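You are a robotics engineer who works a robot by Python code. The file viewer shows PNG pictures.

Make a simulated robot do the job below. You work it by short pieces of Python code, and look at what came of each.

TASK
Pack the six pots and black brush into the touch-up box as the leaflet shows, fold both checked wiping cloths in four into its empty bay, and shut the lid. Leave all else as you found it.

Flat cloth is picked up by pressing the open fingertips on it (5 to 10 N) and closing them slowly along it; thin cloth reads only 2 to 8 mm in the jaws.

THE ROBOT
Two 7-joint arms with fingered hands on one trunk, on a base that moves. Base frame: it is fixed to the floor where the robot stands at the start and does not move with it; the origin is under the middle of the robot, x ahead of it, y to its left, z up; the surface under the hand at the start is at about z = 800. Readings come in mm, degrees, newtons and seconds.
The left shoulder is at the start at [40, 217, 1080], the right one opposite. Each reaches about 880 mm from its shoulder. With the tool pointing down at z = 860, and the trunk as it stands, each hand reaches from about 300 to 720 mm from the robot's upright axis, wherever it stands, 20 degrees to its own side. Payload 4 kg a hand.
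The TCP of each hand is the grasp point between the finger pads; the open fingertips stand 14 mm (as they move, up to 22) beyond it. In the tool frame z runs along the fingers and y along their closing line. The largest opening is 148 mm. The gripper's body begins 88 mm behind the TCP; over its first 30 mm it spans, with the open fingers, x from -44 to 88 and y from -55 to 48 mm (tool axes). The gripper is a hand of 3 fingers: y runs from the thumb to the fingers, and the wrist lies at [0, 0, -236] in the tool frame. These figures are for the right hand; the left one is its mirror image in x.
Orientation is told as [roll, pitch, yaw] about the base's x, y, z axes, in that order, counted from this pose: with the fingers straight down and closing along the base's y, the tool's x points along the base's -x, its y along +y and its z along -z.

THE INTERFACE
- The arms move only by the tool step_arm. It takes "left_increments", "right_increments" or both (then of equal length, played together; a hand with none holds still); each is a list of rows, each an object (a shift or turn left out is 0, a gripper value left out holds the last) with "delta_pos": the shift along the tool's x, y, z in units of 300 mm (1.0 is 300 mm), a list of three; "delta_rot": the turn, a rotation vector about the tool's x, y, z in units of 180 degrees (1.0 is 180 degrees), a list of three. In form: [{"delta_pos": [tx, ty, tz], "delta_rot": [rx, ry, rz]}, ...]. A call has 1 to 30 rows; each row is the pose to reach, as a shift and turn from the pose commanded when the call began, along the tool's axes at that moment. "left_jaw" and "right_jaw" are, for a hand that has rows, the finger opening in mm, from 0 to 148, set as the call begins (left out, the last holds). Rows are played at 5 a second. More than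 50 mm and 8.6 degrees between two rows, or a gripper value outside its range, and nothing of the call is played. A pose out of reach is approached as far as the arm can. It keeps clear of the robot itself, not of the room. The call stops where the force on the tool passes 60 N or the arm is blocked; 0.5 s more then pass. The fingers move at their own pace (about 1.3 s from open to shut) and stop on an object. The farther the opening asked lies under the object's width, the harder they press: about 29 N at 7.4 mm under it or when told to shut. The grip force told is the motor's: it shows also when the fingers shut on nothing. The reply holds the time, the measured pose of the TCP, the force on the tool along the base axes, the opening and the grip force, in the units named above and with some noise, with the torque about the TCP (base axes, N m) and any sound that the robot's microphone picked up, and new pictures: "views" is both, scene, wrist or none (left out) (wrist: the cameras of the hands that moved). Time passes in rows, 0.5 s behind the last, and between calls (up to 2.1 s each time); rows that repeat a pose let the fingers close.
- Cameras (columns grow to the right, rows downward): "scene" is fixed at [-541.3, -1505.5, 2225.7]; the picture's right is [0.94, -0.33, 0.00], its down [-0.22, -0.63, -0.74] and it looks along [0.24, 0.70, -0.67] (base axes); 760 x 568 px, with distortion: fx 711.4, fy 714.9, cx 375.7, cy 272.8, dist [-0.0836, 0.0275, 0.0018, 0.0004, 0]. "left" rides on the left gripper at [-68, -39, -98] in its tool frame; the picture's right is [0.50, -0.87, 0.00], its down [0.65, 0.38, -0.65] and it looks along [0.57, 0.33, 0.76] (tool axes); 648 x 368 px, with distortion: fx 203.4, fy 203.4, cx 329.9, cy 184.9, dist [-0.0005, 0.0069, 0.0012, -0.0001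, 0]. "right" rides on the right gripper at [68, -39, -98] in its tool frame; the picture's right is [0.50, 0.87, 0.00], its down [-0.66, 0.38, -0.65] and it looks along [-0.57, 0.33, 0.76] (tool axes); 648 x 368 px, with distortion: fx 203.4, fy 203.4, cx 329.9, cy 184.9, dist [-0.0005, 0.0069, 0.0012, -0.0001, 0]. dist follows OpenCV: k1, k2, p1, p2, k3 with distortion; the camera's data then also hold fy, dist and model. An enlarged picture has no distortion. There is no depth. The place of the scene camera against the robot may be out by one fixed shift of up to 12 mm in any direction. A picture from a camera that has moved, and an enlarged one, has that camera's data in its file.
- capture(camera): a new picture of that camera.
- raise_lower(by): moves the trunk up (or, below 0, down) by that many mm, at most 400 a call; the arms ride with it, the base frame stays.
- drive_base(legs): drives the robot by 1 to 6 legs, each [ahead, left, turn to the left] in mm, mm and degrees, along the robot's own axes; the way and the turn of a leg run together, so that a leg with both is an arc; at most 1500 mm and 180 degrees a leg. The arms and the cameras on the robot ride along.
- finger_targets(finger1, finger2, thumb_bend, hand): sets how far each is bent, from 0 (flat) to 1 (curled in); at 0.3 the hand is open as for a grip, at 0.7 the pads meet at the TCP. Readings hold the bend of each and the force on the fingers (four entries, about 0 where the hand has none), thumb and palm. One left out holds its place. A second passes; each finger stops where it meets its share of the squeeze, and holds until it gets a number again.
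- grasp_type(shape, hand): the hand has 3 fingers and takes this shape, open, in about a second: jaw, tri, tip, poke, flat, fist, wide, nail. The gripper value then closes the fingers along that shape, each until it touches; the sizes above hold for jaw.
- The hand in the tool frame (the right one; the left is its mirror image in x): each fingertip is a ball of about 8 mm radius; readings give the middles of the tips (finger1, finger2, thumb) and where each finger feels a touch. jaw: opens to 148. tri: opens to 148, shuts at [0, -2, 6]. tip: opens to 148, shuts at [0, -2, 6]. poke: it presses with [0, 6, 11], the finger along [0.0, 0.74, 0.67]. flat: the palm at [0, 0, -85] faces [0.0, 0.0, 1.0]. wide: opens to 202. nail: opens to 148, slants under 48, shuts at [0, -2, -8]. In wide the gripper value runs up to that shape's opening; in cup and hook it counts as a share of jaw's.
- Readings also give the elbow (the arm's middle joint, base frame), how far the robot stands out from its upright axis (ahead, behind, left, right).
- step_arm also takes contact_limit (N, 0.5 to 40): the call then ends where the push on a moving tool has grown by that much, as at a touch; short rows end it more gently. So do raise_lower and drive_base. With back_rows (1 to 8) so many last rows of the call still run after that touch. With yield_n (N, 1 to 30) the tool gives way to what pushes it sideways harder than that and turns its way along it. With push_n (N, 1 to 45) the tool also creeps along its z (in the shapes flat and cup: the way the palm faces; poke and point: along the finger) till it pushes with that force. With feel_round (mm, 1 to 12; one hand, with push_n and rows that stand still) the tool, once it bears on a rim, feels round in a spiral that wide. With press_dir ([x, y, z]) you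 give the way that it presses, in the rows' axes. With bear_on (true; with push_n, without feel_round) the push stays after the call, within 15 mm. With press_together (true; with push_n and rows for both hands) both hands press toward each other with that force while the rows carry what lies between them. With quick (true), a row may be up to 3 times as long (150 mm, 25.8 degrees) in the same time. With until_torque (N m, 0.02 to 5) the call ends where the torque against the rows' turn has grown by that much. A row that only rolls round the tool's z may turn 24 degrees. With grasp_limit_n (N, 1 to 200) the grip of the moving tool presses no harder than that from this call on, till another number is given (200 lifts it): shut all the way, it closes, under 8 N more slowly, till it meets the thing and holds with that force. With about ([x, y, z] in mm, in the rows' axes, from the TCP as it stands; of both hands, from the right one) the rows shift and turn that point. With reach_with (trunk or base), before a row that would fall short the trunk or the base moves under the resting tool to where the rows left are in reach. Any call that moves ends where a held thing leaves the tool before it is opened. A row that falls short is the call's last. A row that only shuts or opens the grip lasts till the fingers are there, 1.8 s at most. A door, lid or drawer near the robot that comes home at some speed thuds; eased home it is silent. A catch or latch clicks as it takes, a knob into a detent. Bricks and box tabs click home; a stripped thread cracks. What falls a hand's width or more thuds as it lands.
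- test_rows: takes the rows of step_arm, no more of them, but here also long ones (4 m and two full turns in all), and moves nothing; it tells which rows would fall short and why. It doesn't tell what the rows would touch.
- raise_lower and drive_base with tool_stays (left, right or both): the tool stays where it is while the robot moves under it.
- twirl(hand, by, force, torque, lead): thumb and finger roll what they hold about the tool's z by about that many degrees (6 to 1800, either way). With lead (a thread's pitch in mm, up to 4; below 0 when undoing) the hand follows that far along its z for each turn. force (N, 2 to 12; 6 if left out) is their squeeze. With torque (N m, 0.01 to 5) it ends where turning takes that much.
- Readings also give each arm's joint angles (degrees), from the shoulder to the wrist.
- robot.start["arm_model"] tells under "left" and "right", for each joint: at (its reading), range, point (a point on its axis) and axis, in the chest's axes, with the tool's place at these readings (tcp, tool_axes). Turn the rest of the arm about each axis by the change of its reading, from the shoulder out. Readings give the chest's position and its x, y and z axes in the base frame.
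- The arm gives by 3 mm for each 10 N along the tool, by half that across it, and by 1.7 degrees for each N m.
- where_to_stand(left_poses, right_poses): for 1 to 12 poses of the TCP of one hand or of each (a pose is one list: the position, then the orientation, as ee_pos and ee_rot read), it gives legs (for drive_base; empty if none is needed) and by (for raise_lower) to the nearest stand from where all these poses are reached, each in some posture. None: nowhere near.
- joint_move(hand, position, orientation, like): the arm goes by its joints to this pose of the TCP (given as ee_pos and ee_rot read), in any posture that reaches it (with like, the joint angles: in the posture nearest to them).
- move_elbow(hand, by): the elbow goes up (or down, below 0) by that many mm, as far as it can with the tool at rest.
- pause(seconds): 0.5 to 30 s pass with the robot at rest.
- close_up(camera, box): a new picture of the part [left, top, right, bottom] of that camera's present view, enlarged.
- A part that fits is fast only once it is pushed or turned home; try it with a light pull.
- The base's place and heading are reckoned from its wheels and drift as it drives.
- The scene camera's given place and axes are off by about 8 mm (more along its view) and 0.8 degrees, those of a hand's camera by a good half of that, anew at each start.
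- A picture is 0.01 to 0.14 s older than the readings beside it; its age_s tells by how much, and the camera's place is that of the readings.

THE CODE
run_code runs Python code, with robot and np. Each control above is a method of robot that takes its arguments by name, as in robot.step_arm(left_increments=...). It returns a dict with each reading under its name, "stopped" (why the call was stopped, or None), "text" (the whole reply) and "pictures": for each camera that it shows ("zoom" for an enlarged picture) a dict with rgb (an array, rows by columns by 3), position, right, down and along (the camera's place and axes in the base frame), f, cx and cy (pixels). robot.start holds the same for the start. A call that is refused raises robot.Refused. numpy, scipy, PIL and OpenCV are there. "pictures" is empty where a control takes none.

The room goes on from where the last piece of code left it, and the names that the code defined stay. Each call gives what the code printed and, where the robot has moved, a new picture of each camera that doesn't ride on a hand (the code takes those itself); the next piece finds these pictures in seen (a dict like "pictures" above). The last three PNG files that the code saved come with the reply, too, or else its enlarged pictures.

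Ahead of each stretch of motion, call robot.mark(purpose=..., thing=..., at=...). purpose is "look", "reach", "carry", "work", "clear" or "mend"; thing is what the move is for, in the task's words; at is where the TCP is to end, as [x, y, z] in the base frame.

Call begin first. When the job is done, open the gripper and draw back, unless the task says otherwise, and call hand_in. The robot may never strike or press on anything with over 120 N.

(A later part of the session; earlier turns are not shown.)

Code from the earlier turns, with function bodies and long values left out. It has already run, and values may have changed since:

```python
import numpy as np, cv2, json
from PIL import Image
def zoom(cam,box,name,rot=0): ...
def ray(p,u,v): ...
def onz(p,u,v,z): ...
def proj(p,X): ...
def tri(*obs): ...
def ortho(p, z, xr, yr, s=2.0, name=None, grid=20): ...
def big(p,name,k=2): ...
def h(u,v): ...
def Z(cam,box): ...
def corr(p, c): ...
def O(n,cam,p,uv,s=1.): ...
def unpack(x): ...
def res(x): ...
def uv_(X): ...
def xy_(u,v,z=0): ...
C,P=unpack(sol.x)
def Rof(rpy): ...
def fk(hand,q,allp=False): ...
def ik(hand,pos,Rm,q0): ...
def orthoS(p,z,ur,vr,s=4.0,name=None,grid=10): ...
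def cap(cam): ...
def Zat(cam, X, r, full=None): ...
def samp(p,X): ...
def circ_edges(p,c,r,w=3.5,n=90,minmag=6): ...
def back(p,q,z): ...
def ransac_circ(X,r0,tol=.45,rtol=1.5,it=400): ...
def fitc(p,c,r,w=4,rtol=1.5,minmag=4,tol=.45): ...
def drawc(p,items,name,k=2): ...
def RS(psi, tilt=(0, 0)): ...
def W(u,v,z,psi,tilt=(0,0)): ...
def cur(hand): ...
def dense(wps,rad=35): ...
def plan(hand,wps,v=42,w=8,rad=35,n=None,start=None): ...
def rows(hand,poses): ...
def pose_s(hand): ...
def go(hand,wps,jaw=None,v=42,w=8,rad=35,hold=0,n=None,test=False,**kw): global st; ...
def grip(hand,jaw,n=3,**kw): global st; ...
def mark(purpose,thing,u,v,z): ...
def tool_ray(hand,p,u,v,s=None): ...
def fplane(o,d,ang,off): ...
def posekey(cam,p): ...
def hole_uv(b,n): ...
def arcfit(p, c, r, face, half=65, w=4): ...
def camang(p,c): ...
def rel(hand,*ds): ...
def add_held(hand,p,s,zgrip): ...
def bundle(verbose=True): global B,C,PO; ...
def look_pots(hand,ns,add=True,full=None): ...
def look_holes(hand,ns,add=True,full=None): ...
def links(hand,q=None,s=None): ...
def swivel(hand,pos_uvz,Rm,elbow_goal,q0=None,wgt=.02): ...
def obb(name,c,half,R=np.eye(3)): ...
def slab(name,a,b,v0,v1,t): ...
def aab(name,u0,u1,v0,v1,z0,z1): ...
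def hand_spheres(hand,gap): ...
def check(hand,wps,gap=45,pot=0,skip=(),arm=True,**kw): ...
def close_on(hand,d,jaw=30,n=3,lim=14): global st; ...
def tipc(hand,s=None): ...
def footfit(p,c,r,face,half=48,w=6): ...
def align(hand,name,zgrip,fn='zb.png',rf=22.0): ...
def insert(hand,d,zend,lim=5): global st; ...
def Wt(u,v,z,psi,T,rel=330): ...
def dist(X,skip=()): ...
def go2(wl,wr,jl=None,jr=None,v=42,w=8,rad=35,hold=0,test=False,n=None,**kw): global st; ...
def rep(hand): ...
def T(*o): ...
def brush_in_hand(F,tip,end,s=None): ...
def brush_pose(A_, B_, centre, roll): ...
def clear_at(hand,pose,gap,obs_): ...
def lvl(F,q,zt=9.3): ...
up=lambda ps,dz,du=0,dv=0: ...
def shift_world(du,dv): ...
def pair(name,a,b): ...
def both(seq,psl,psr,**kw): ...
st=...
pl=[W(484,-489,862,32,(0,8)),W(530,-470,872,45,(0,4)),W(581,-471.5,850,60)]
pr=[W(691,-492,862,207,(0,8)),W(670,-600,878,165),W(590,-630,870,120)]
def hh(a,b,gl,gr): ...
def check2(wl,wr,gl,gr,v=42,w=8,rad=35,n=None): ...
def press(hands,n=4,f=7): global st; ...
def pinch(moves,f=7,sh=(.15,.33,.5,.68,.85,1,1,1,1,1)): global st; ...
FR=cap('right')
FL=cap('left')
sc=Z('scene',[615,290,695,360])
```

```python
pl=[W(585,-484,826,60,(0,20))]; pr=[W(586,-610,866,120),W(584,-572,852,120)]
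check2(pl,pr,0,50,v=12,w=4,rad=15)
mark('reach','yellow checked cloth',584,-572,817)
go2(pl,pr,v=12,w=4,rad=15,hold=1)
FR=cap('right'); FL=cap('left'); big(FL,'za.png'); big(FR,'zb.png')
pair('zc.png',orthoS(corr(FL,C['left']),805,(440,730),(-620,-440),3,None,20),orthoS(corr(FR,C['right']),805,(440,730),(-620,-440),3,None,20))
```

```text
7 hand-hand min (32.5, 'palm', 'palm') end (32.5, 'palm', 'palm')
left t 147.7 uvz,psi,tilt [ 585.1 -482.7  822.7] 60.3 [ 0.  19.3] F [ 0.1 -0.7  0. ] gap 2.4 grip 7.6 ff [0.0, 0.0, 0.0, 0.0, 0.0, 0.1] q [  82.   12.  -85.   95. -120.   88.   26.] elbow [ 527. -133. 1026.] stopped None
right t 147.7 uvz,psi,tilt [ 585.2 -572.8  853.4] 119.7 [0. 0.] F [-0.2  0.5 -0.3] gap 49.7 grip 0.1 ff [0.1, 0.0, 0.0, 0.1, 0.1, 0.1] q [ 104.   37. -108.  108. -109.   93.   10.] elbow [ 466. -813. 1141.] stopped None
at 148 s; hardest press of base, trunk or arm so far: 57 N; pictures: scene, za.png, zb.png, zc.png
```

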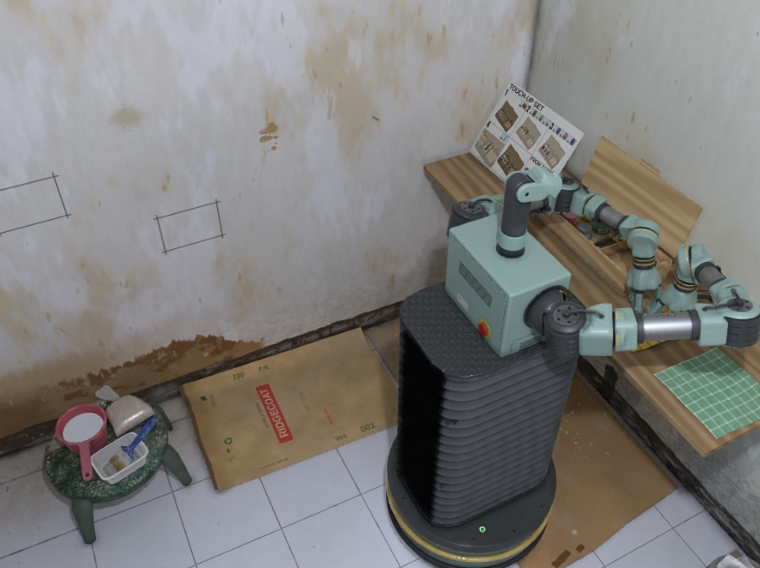

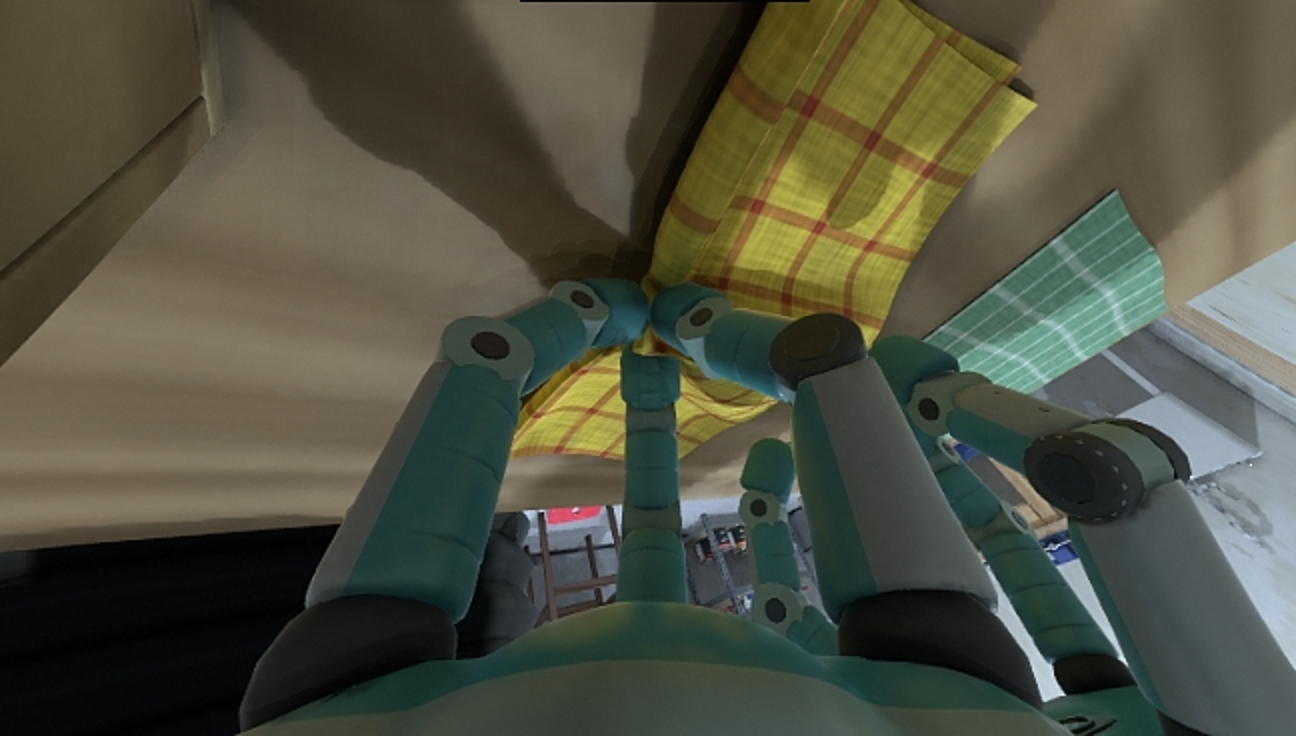

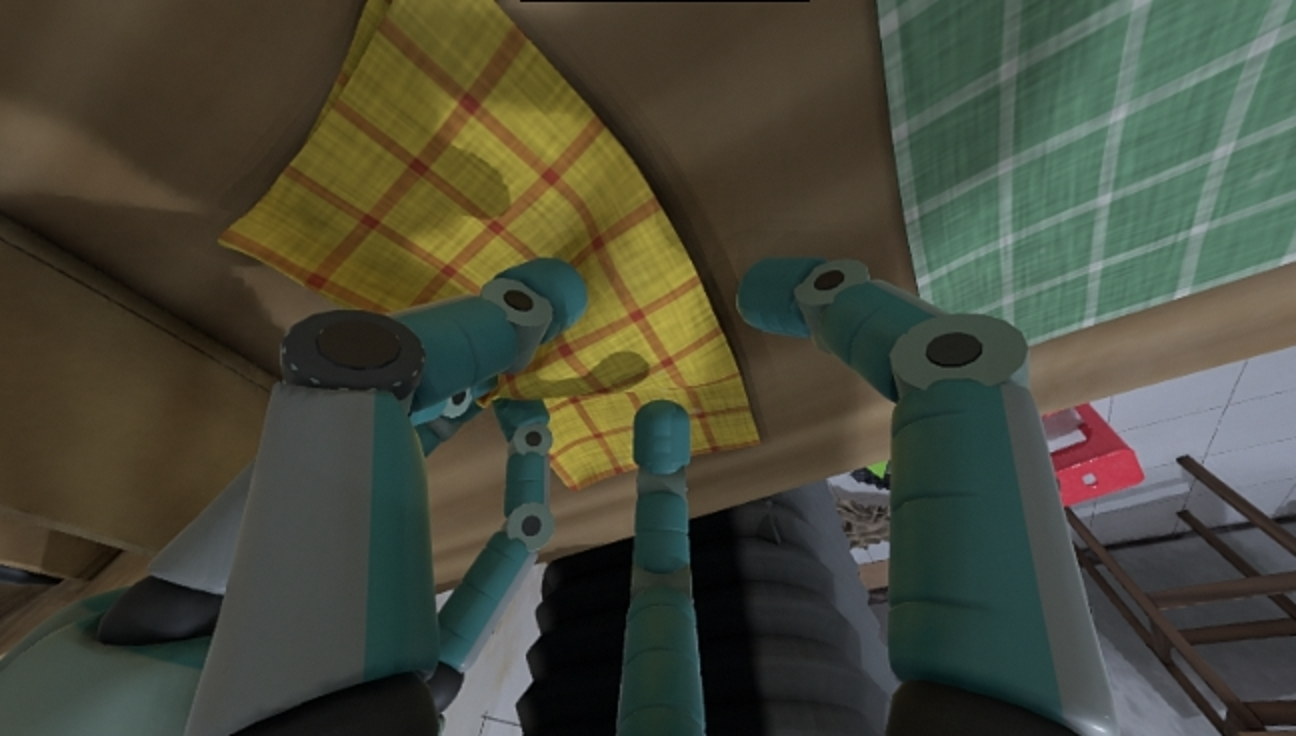

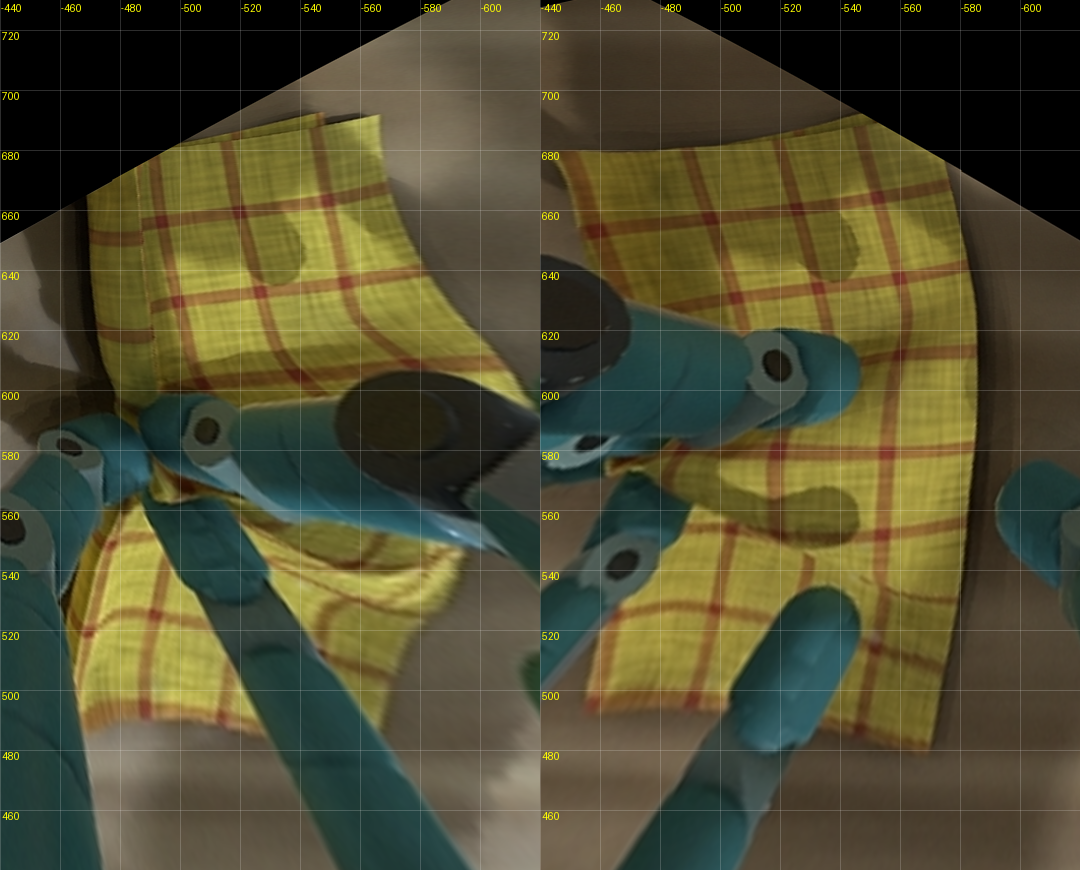

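```python
print(hh(cur('left'),W(584.5,-565,816,120),0,50),hh(cur('left'),W(584.5,-557,816,120),0,0))
go('right',[W(584.5,-565,821,120)],v=12)
press(['right'])
FR0=cap('right')
mark('work','yellow checked cloth: pinch',584.5,-557,816)
pinch({'right':(0,8,0)})
FR=cap('right'); FL=cap('left'); big(FL,'za.png'); big(FR,'zb.png'); big(FR0,'zc.png')
```

```text
(22.0, 'palm', 'palm') (14.0, 'palm', 'palm')
right t 149.1 uvz,psi,tilt [ 583.9 -564.5  821.3] 120.1 [ 0.1 -0.1] F [ 0.7  0.7 -0.3] gap 49.7 grip 0.1 ff [0.0, 0.0, 0.0, 0.1, 0.1, 0.0] q [ 100.   36. -109.  108. -112.   90.   13.] elbow [ 474. -808. 1121.] stopped None
right t 150.1 uvz,psi,tilt [ 584.5 -564.1  815.3] 120.1 [-0.1 -0.3] F [-0.1 -0.5  7.8] gap 50.5 grip 0.0 ff [0.3, 0.0, 0.0, 0.0, 0.0, 0.0] q [  99.   36. -109.  108. -112.   89.   13.] elbow [ 474. -807. 1116.] stopped None
right t 152.7 uvz,psi,tilt [ 582.1 -556.3  816.5] 120.3 [ 0.1 -0.3] F [-0.9 -0.5  9.1] gap 1.5 grip 6.9 ff [4.5, 0.0, 0.0, 0.1, 0.0, 0.0] q [  99.   35. -109.  108. -112.   89.   14.] elbow [ 475. -800. 1117.] stopped None
   tips [[8.9, 4.2, 6.7], [-9.9, 4.7, 6.1], [0.5, -10.3, 5.7]]
at 153 s; hardest press of base, trunk or arm so far: 57 N; pictures: scene, za.png, zb.png, zc.png
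```

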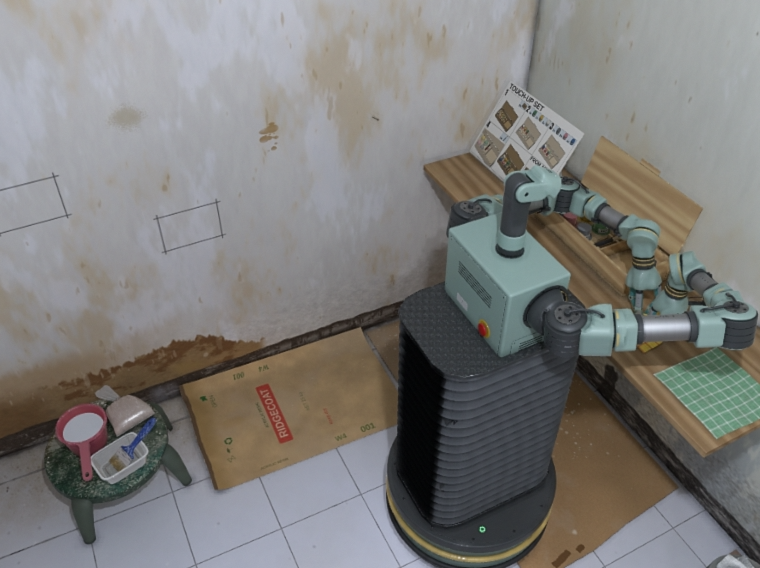

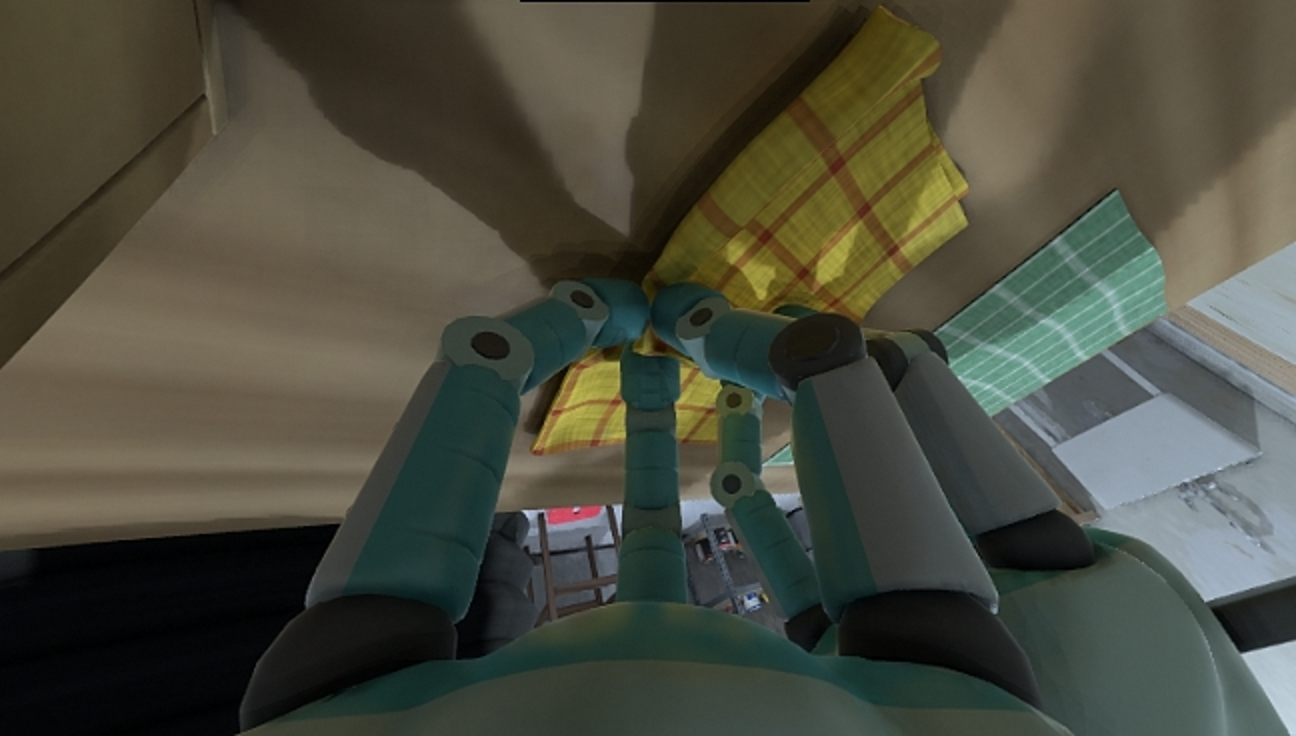

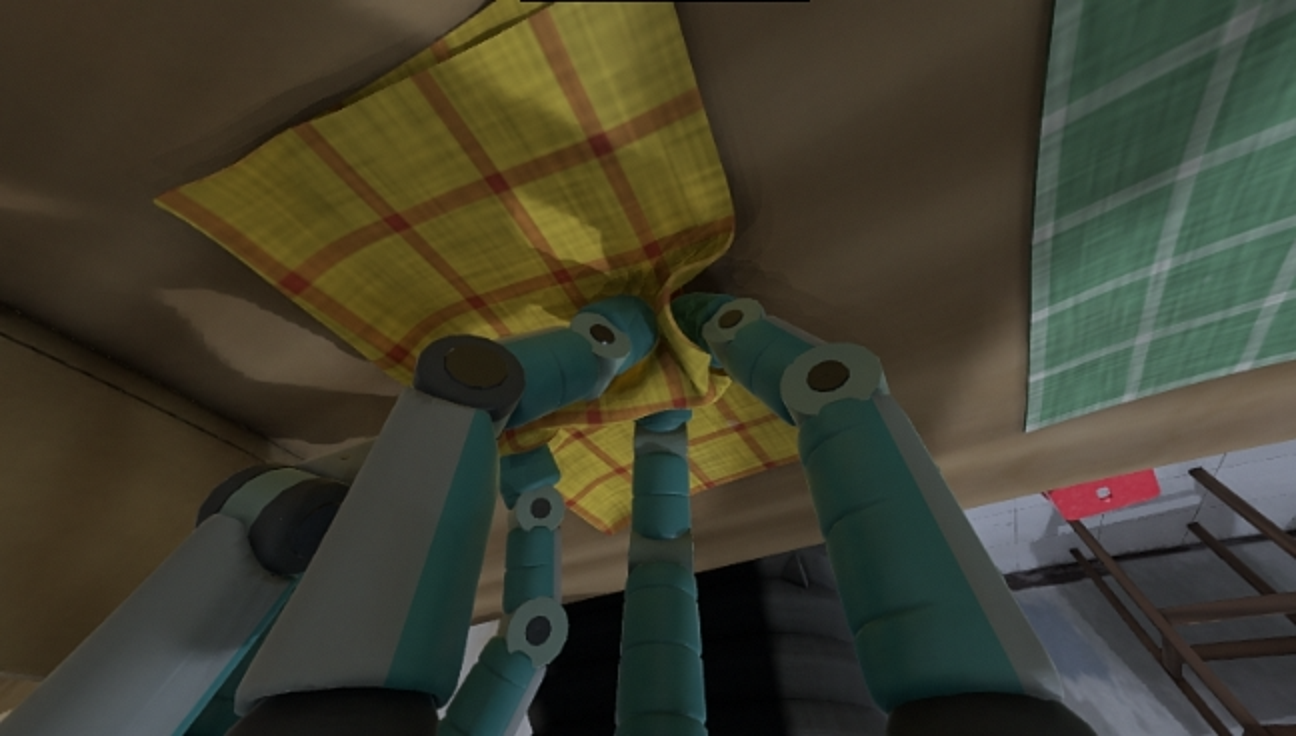

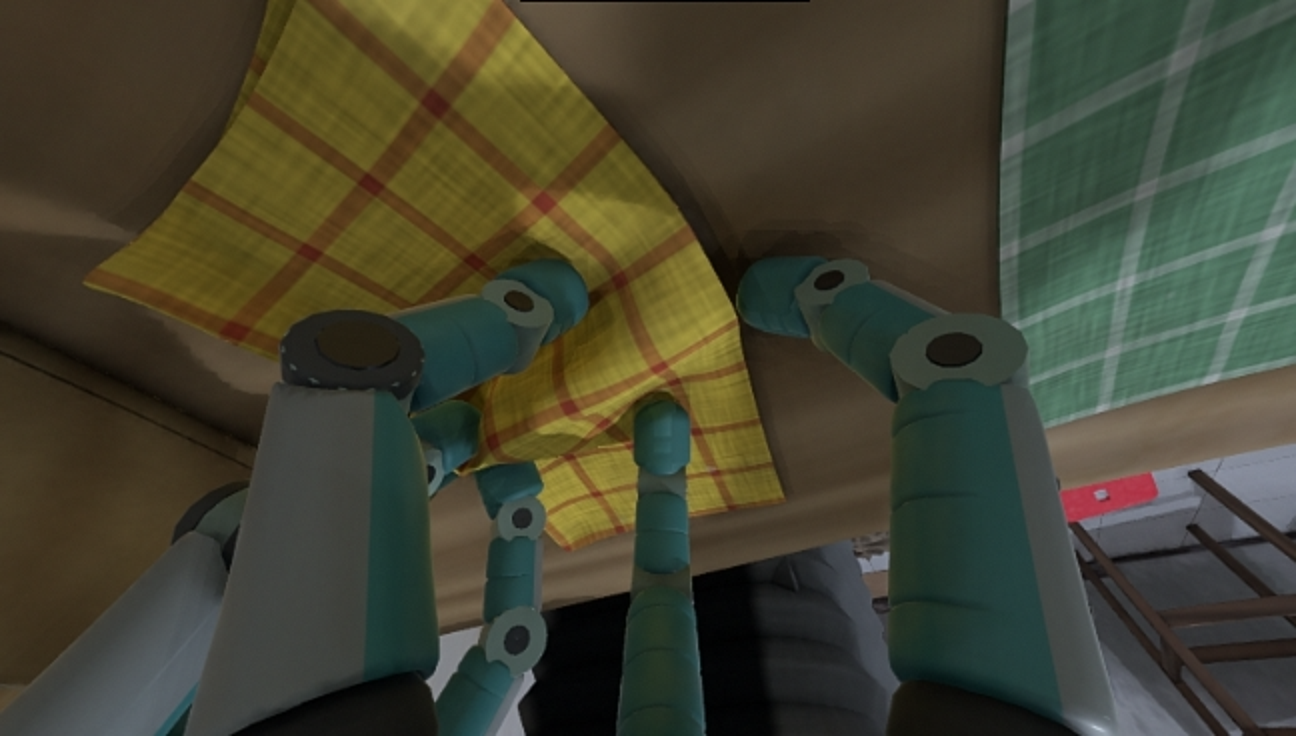

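```python
mark('carry','yellow checked cloth',645,-327,856)
pL,RL=cur('left'); pR,RR=cur('right')
go2([(pL+xy_(-1,0,40),RL),(pL+xy_(-1,0,172),RL)],[(pR+xy_(1,0,40),RR),(pR+xy_(1,0,172),RR)],v=20,hold=1)
FR=cap('right'); FL=cap('left'); big(FL,'za.png'); big(FR,'zb.png')
s_=zoom('scene',[600,240,740,380],'zc.png')
```

```text
left t 155.3 uvz,psi,tilt [ 583.2 -482.1  993.5] 60.4 [ 0.1 19. ] F [-0.   0.4  0.2] gap 2.4 grip 7.6 ff [0.0, 0.0, 0.1, 0.0, 0.0, 0.1] q [ 100.   11.  -78.   90. -108.  101.   20.] elbow [ 527. -141. 1142.] stopped None
right t 155.3 uvz,psi,tilt [ 584.7 -555.7  984.3] 120.3 [ 0.1 -0.2] F [-0.4 -0.7  0.3] gap 2.2 grip 7.3 ff [0.0, 0.0, 0.0, 0.1, 0.0, 0.1] q [ 117.   34. -104.  102. -101.  106.    0.] elbow [ 453. -793. 1215.] stopped None
at 156 s; hardest press of base, trunk or arm so far: 57 N; pictures: scene, za.png, zb.png, zc.png
```

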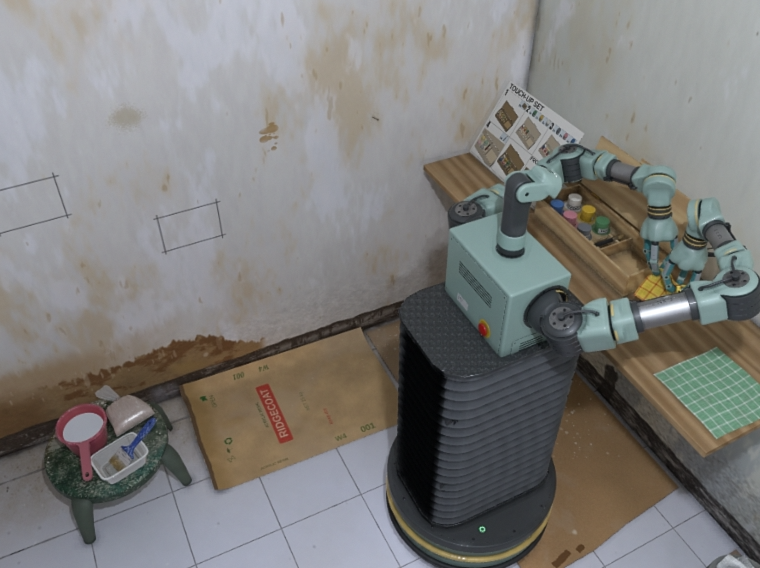

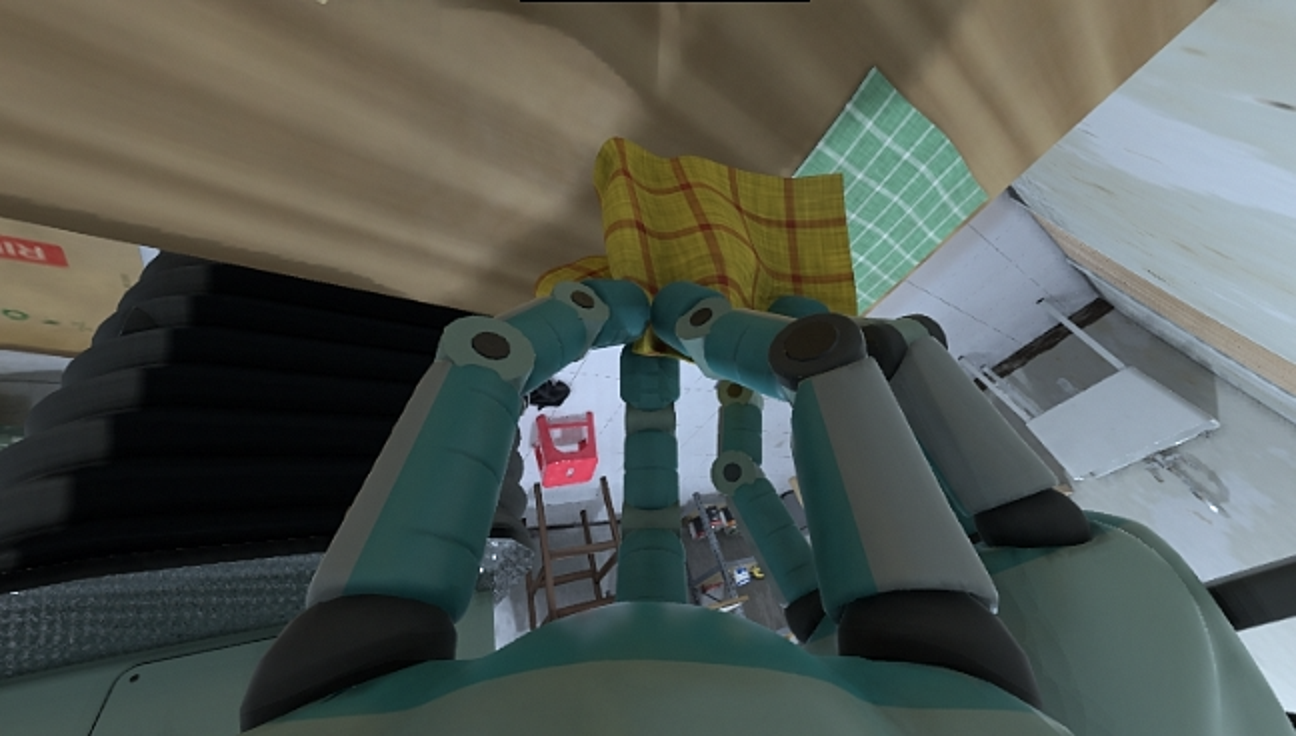

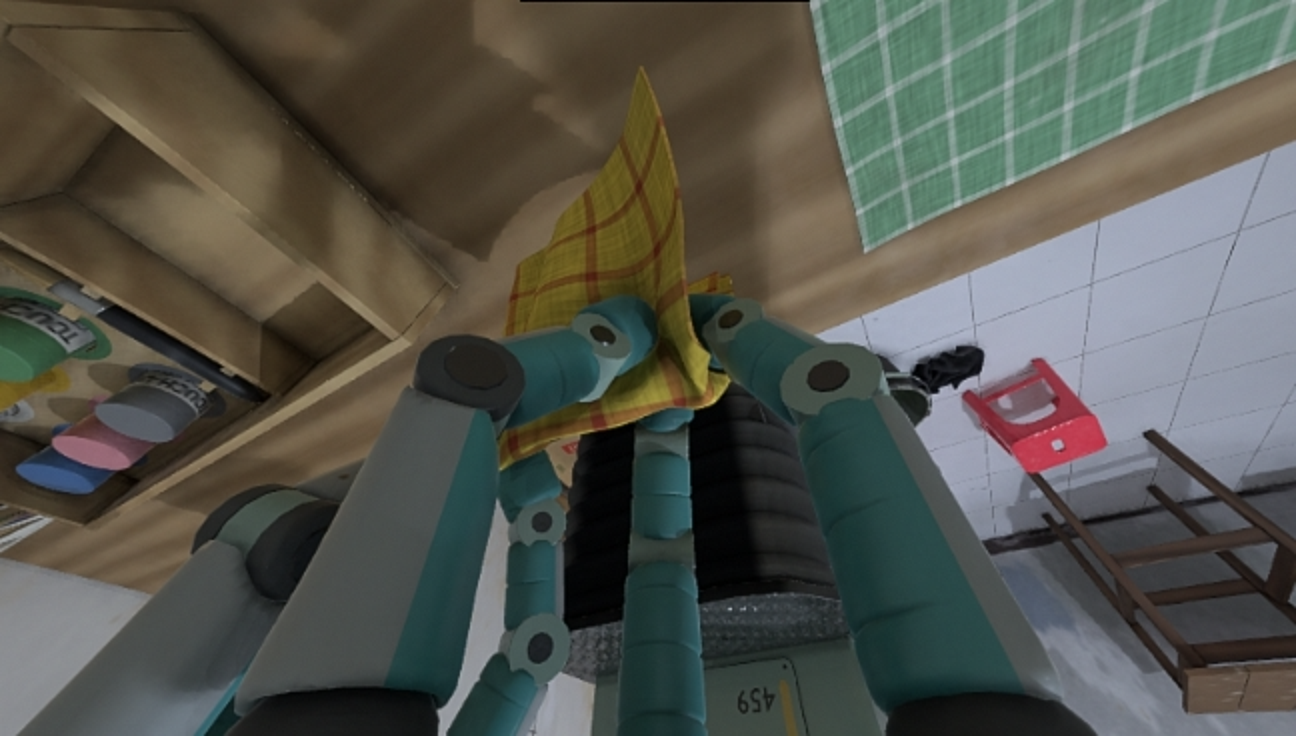

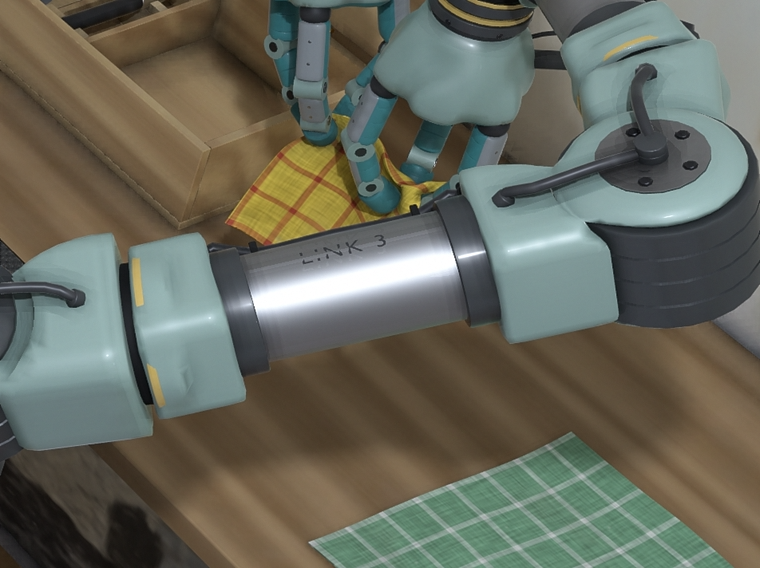

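```python
Lc=corr(FL,C['left']); Rc=corr(FR,C['right']); Sc_=corr(s_,C['scene'])
print('far open',T((Lc,(843,175)),(Rc,(642,67))),'far tube',T((Lc,(615,138)),(Rc,(517,266))))
def ray_at_dist(p,q,X0,Ln):
    o,d=ray(p,*q); b=d@(o-X0); c=(o-X0)@(o-X0)-Ln**2; D=b*b-c
    return [uv_(o+d*(-b+s*np.sqrt(max(D,0)))).round() for s in (-1,1)]
gl=cur('left')[0]+[0,0,-6]; gr=cur('right')[0]+[0,0,-6]
print('near tube',ray_at_dist(Sc_,(227,222),gl+xy_(-8,0,0),100),ray_at_dist(Lc,h(535,285),gl,100))
print('near open',ray_at_dist(Rc,h(730,275),gr,97))
print('box FR',uv_(onz(Rc,*h(410,340),877)),'BR',uv_(onz(Rc,*h(2,24),877)),'FR inner',uv_(onz(Rc,*h(392,322),877)))
a=Z('right',[230,20,390,240]); big(a,'za.png'); b=Z('left',[250,50,450,200]); big(b,'zb.png')
```

```text
far open (array([ 645.9, -582.2,  916.6]), [0.6, 0.6]) far tube (array([ 607.6, -485. ,  889.3]), [1.1, 1.1])
near tube [array([ 485., -501.,  950.]), array([ 534., -464.,  898.])] [array([ 633., -423., 1050.]), array([ 531., -474.,  903.])]
near open [array([ 639., -591., 1051.]), array([ 552., -575.,  889.])]
box FR [ 601.37 -387.82  877.  ] BR [ 766.73 -382.14  877.  ] FR inner [ 615.31 -389.62  877.  ]
at 156 s; hardest press of base, trunk or arm so far: 57 N; pictures: za.png, zb.png
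```

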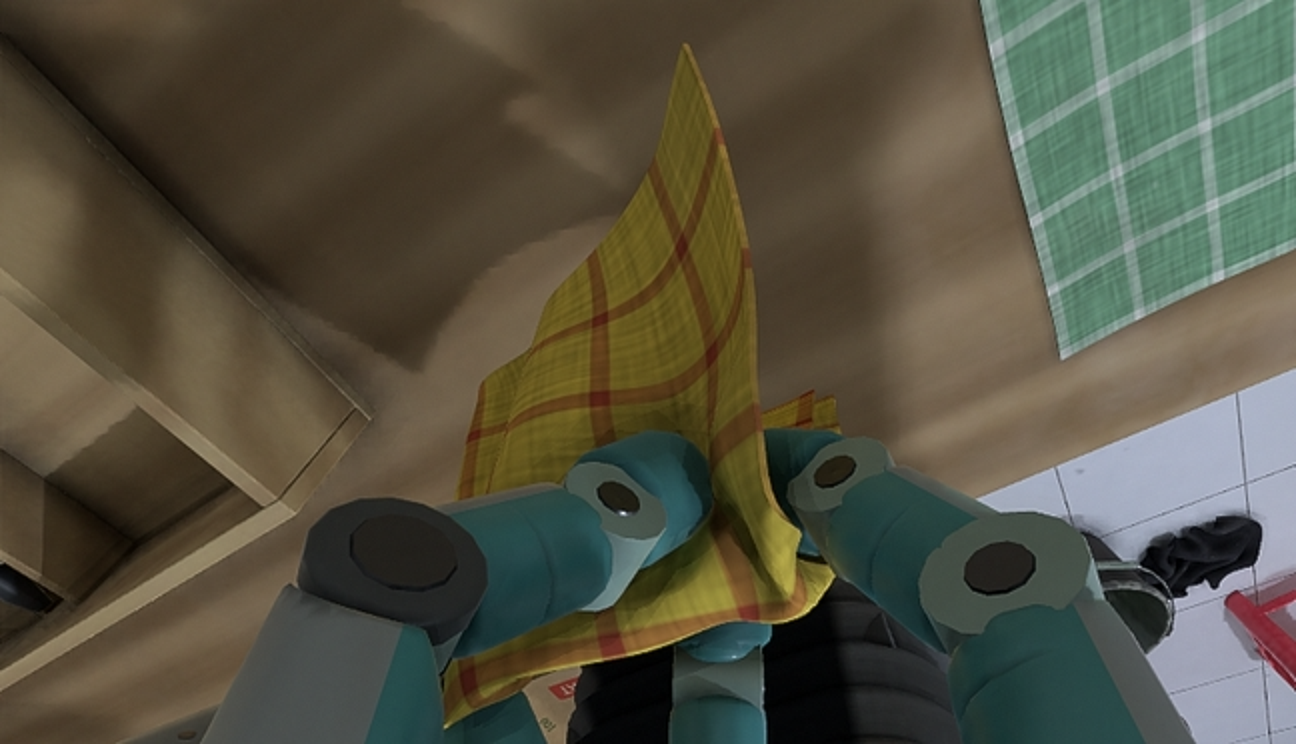

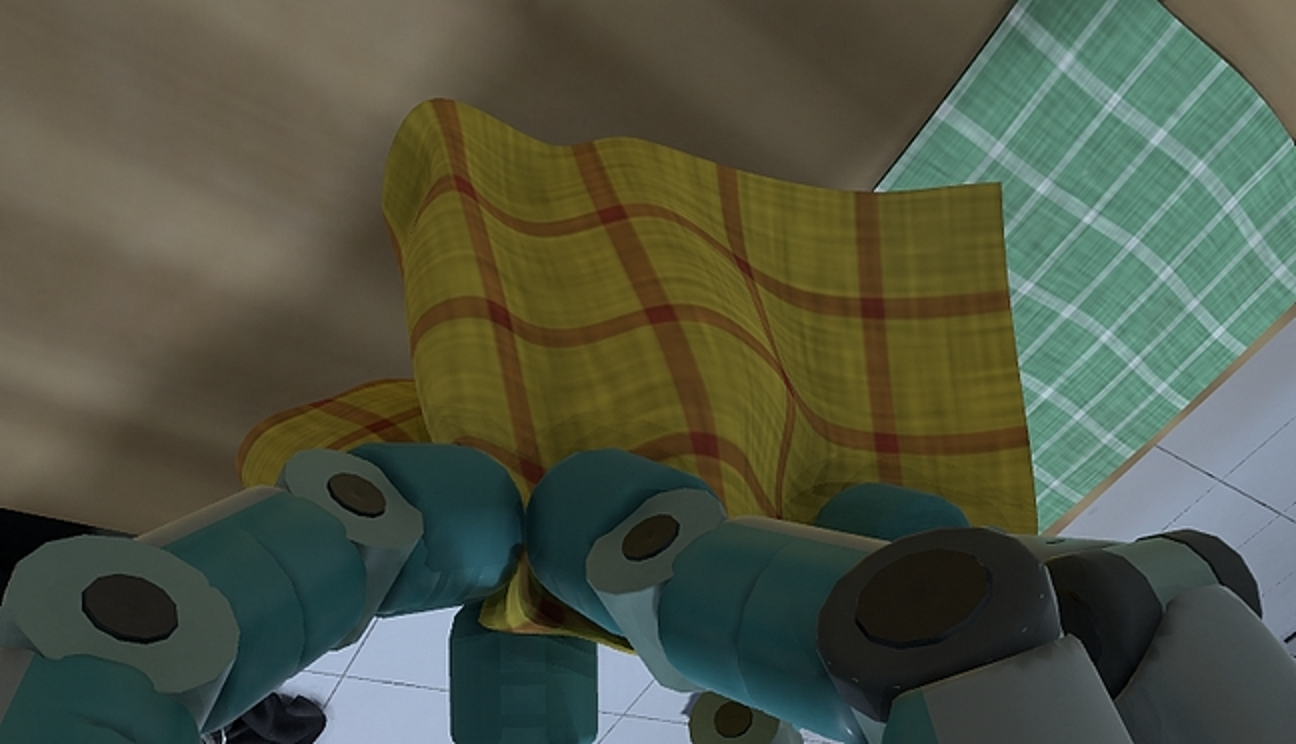

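```python
aab('brush',612,756,-203,-189,833,847)
def duo(u,v,z,tu=0,dv=73.5,dz=8,tl=19,tr=0):
    return W(u,v+dv,z+dz,60,(tu,tl)),W(u,v,z,120,(tu,tr))
obsn=['divider','rightw','back','front','lid','brush','grey','green']
for v_,z_,tu,tl,tr in [(-330,856,-14,19,0),(-328,856,-15,21,3),(-328,862,-15,21,3),(-326,858,-15,19,2)]:
    a,b=duo(710,v_,z_,tu,tl=tl,tr=tr); print(v_,z_,tu,tl,tr,hh(a,b,22,22))
    for g in (2,22): print('   ',g,{k:x for k,x in clear_at('left',a,g,obsn).items() if x<15},{k:x for k,x in clear_at('right',b,g,obsn).items() if x<15})
```

```text
-330 856 -14 19 0 (11.6, 'palm', 'palm')
    2 {'divider': 6.2} {'rightw': 2.2}
    22 {'divider': 2.3, 'brush': 10.0} {'rightw': -4.9}
-328 856 -15 21 3 (9.4, 'palm', 'palm')
    2 {'divider': 5.1} {'rightw': 6.1}
    22 {'divider': 0.8, 'brush': 7.7} {'rightw': -1.5}
-328 862 -15 21 3 (9.4, 'palm', 'palm')
    2 {'divider': 11.1} {'rightw': 7.9}
    22 {'divider': 5.9, 'brush': 12.5} {'rightw': 1.2}
-326 858 -15 19 2 (7.7, 'palm', 'palm')
    2 {'divider': 7.9} {'rightw': 8.1}
    22 {'divider': 2.0, 'brush': 9.2} {'rightw': 0.3}
at 156 s; hardest press of base, trunk or arm so far: 57 N; pictures: none, as the robot has not moved
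```

```python
def duopath(seq):
    ps=[duo(u,v,z,tu,tl=tl,tr=tr) for u,v,z,tu,tl,tr in seq]; return [p[0] for p in ps],[p[1] for p in ps]
def godu(seq,v=20,rad=30,hold=0,test=False,chk=False,gap=2,**kw):
    # both hands on one shared timing, so that their spacing holds
    global st
    wl,wr=duopath(seq); Pl,Rl=dense([cur('left')]+wl,rad); Pr,Rr_=dense([cur('right')]+wr,rad)
    ds=np.maximum(np.linalg.norm(np.diff(Pr,axis=0),axis=1)/v,np.degrees((Rr_[:-1].inv()*Rr_[1:]).magnitude())/6)+1e-9; s=np.r_[0,np.cumsum(ds)]
    prof=lambda n: np.minimum(1,np.minimum((np.arange(n)+1)/2.5,(n-np.arange(n))/3.)); n=1
    while prof(n).sum()<s[-1]: n+=1
    sp=prof(n); idx=np.clip(np.searchsorted(s,np.cumsum(sp)/sp.sum()*s[-1]-1e-9),0,len(s)-1); idx[-1]=len(s)-1; idx=list(idx)+[idx[-1]]*hold
    pl=[(Pl[i],Rl[i].as_matrix()) for i in idx]; pr=[(Pr[i],Rr_[i].as_matrix()) for i in idx]
    a=dict(left_increments=rows('left',pl),right_increments=rows('right',pr))
    if test: print(len(idx),min(hh(x,y,gap,gap) for x,y in zip(pl,pr)),robot.test_rows(**a)['text']); return
    st=robot.step_arm(**a,**kw); rep('left'); rep('right')
seq1=[(520,-470,980,0,19,0),(518,-328,925,0,19,0)]
seq2=[(600,-328,913,-4,20,1),(650,-328,901,-9,20,2),(690,-328,874,-14,21,3),(710,-328,860,-15,21,3)]
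wl,wr=duopath(seq1+seq2); check('left',wl,gap=2,skip=('shelf',),v=25); check('right',wr,gap=2,skip=('shelf',),v=25)
godu(seq1+seq2,v=25,test=True)
```

```text
20 rows; [(('finger', 'divider'), (np.float64(9.1), array([ 710., -254.,  868.]))), (('cam', 'lid'), (np.float64(18.4), array([ 710., -254.,  868.]))), (('finger', 'brush'), (np.float64(25.0), array([ 710., -254.,  868.]))), (('finger', 'front'), (np.float64(26.5), array([ 600., -254.,  920.])))]
 q min [  99.   14. -103.   95. -101.   66.    5.    0.] 
 q max [120.  49. -94. 124. -80.  83.  32.   0.] 
 q end [  99.   41. -103.   95. -101.   66.    5.    0.] elbow [ 463.   33. 1114.]
20 rows; [(('finger', 'rightw'), (np.float64(7.2), array([ 710., -328.,  860.]))), (('finger', 'front'), (np.float64(18.7), array([ 624., -328.,  907.]))), (('finger', 'back'), (np.float64(25.4), array([ 710., -328.,  860.]))), (('cam', 'lid'), (np.float64(25.5), array([ 710., -328.,  860.])))]
 q min [  99.   -4. -103.   68. -120.   90.    4.    0.] 
 q max [ 121.   34. -103.  113.  -92.  106.   35.    0.] 
 q end [  99.   -4. -103.   68. -120.   94.   14.    0.] elbow [ 526. -564. 1125.]
20 (9.4, 'palm', 'palm') every row is in reach
left fingertips at the last pose, as now bent (base frame): [[739.0, -156.0, 858.0], [730.0, -170.0, 861.0], [747.0, -167.0, 865.0]]
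right fingertips at the last pose, as now bent (base frame): [[751.0, -244.0, 853.0], [740.0, -231.0, 851.0], [757.0, -229.0, 855.0]]
at 156 s; hardest press of base, trunk or arm so far: 57 N; pictures: scene
```

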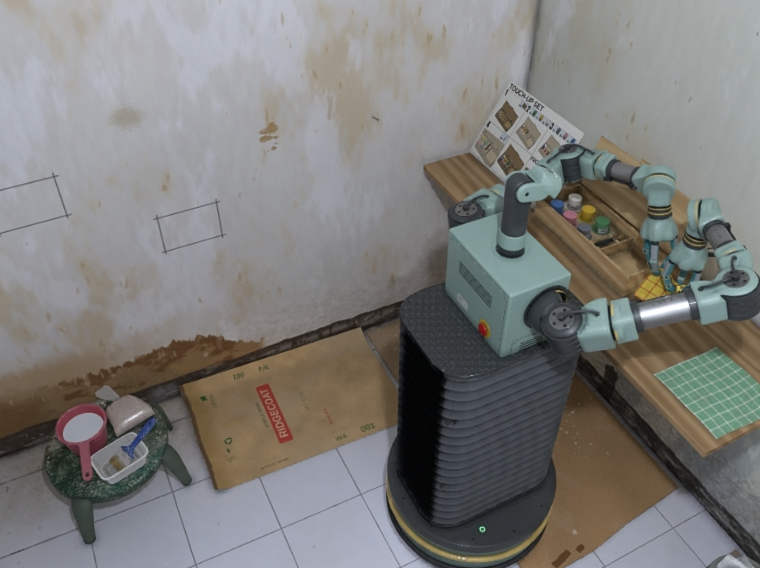

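```python
mark('carry','yellow checked cloth',710,-328,860)
godu(seq1+seq2[:2],v=24,rad=30)
FR=cap('right'); FL=cap('left'); big(FL,'za.png'); big(FR,'zb.png')
s_=zoom('scene',[570,200,700,320],'zc.png')
```

```text
left t 160.9 uvz,psi,tilt [ 653.  -255.3  909.4] 59.8 [-8.6 20. ] F [ 1.7 -0.2 -0.6] gap 2.4 grip 7.6 ff [0.1, 0.1, 0.1, 0.0, 0.1, 0.1] q [  89.   42.  -80.  100. -113.   92.    0.] elbow [ 459.   43. 1073.] stopped None
right t 160.9 uvz,psi,tilt [ 651.5 -329.5  899.7] 119.5 [-8.5  2.4] F [ 1.4 -0.5 -0.4] gap 2.2 grip 7.8 ff [0.0, 0.0, 0.1, 0.0, 0.1, 0.0] q [ 106.   -2. -105.   75. -107.   95.   16.] elbow [ 518. -576. 1169.] stopped None
at 161 s; hardest press of base, trunk or arm so far: 57 N; pictures: scene, za.png, zb.png, zc.png
```

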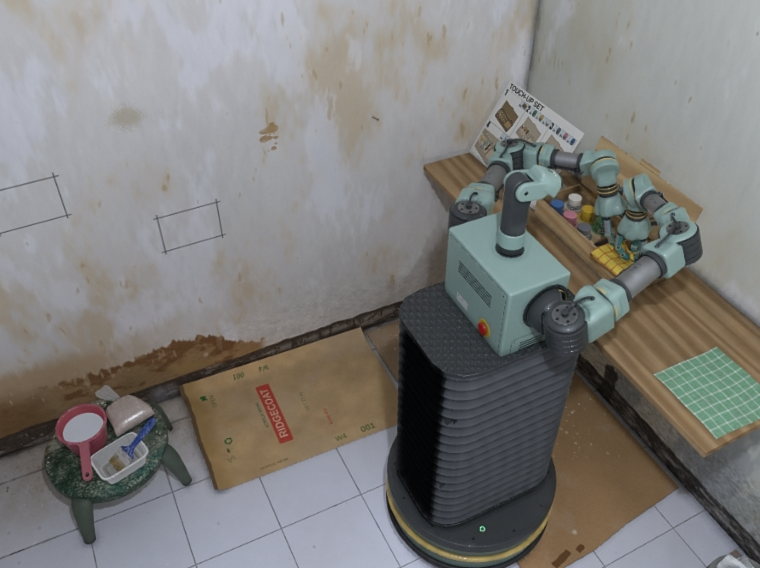

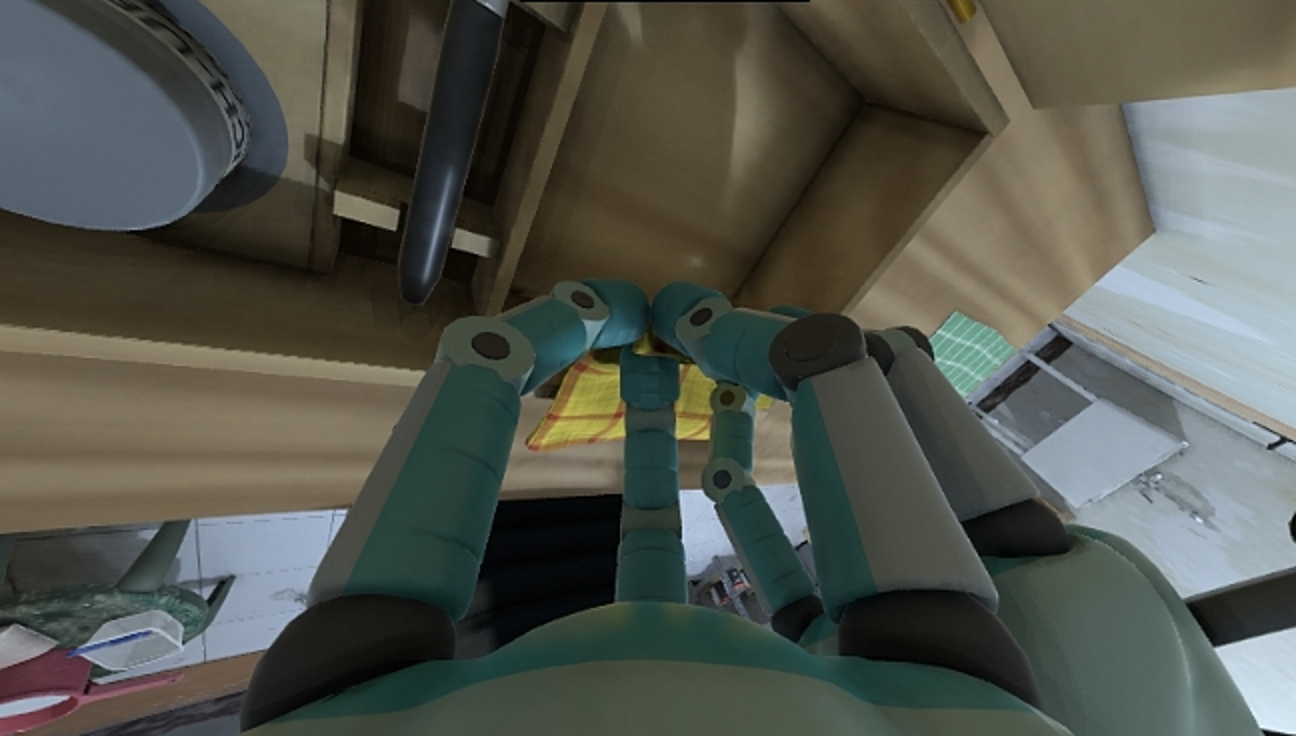

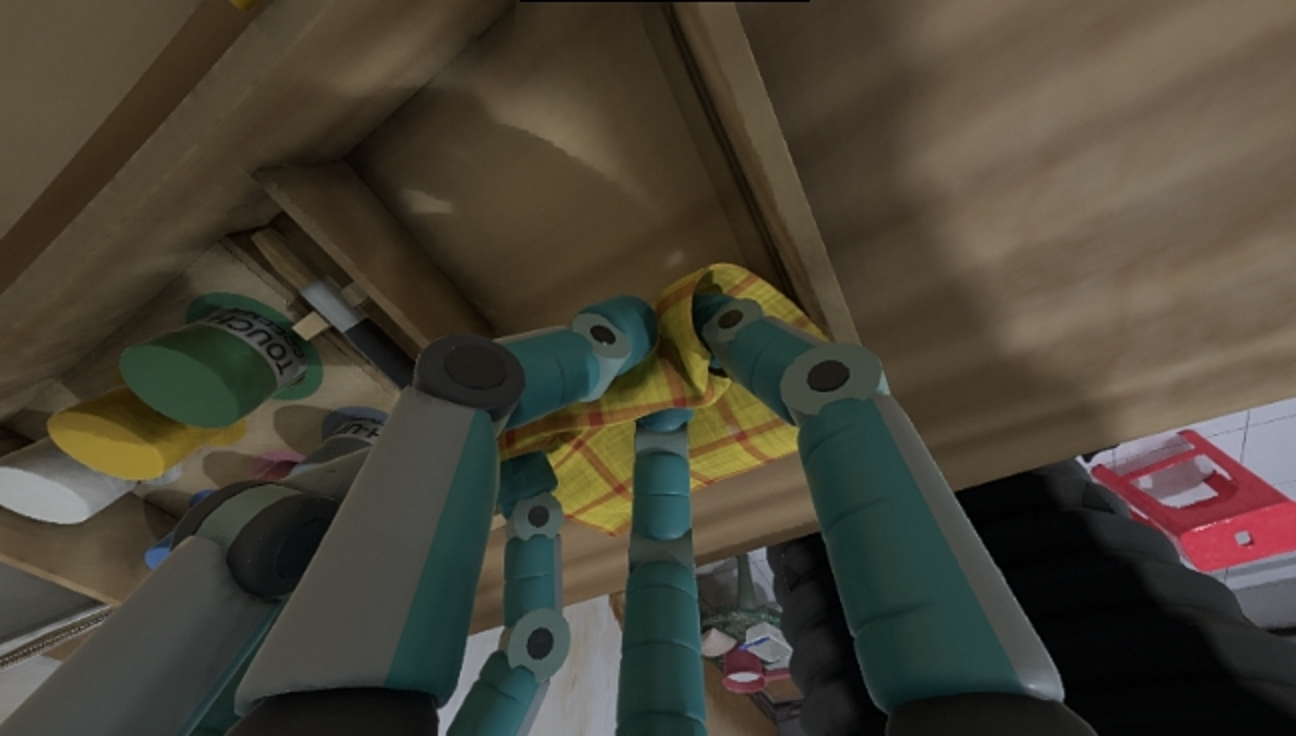

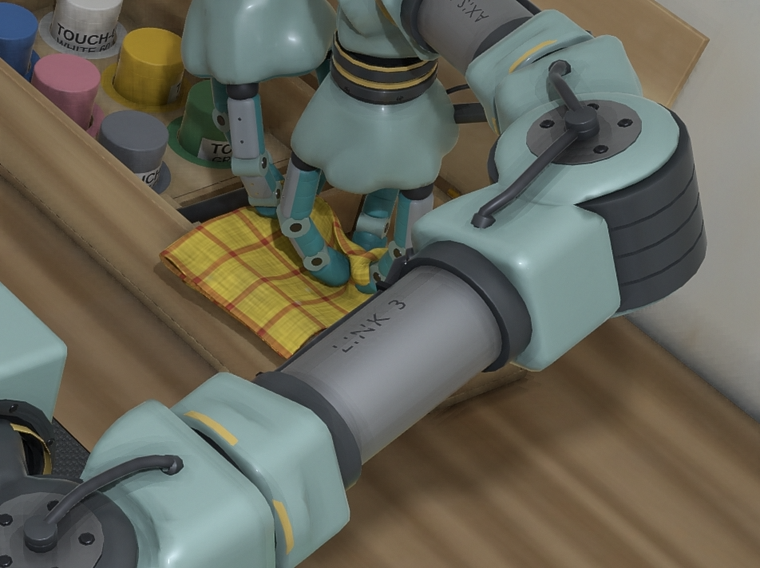

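```python
godu([(690,-328,880,-14,21,3),(712,-328,861,-15,21,3)],v=12,rad=20,hold=2)
FR=cap('right'); FL=cap('left'); big(FL,'za.png'); big(FR,'zb.png')
s_=zoom('scene',[570,200,700,320],'zc.png')
```

```text
left t 162.9 uvz,psi,tilt [ 712.  -254.8  867.9] 60.2 [-14.5  20.1] F [-0.5  0.3  0.1] gap 2.4 grip 7.5 ff [0.0, 0.0, 0.1, 0.0, 0.0, 0.0] q [  84.   39.  -81.   92. -117.   84.   -2.] elbow [ 468.   27. 1046.] stopped None
right t 162.9 uvz,psi,tilt [ 712.3 -326.5  862.6] 119.9 [-15.    2.6] F [-0.4  0.2 -0.1] gap 2.2 grip 7.7 ff [0.1, 0.0, 0.0, 0.0, 0.0, 0.0] q [ 101.   -5. -109.   64. -112.   88.   13.] elbow [ 523. -555. 1133.] stopped None
at 163 s; hardest press of base, trunk or arm so far: 57 N; pictures: scene, za.png, zb.png, zc.png
```

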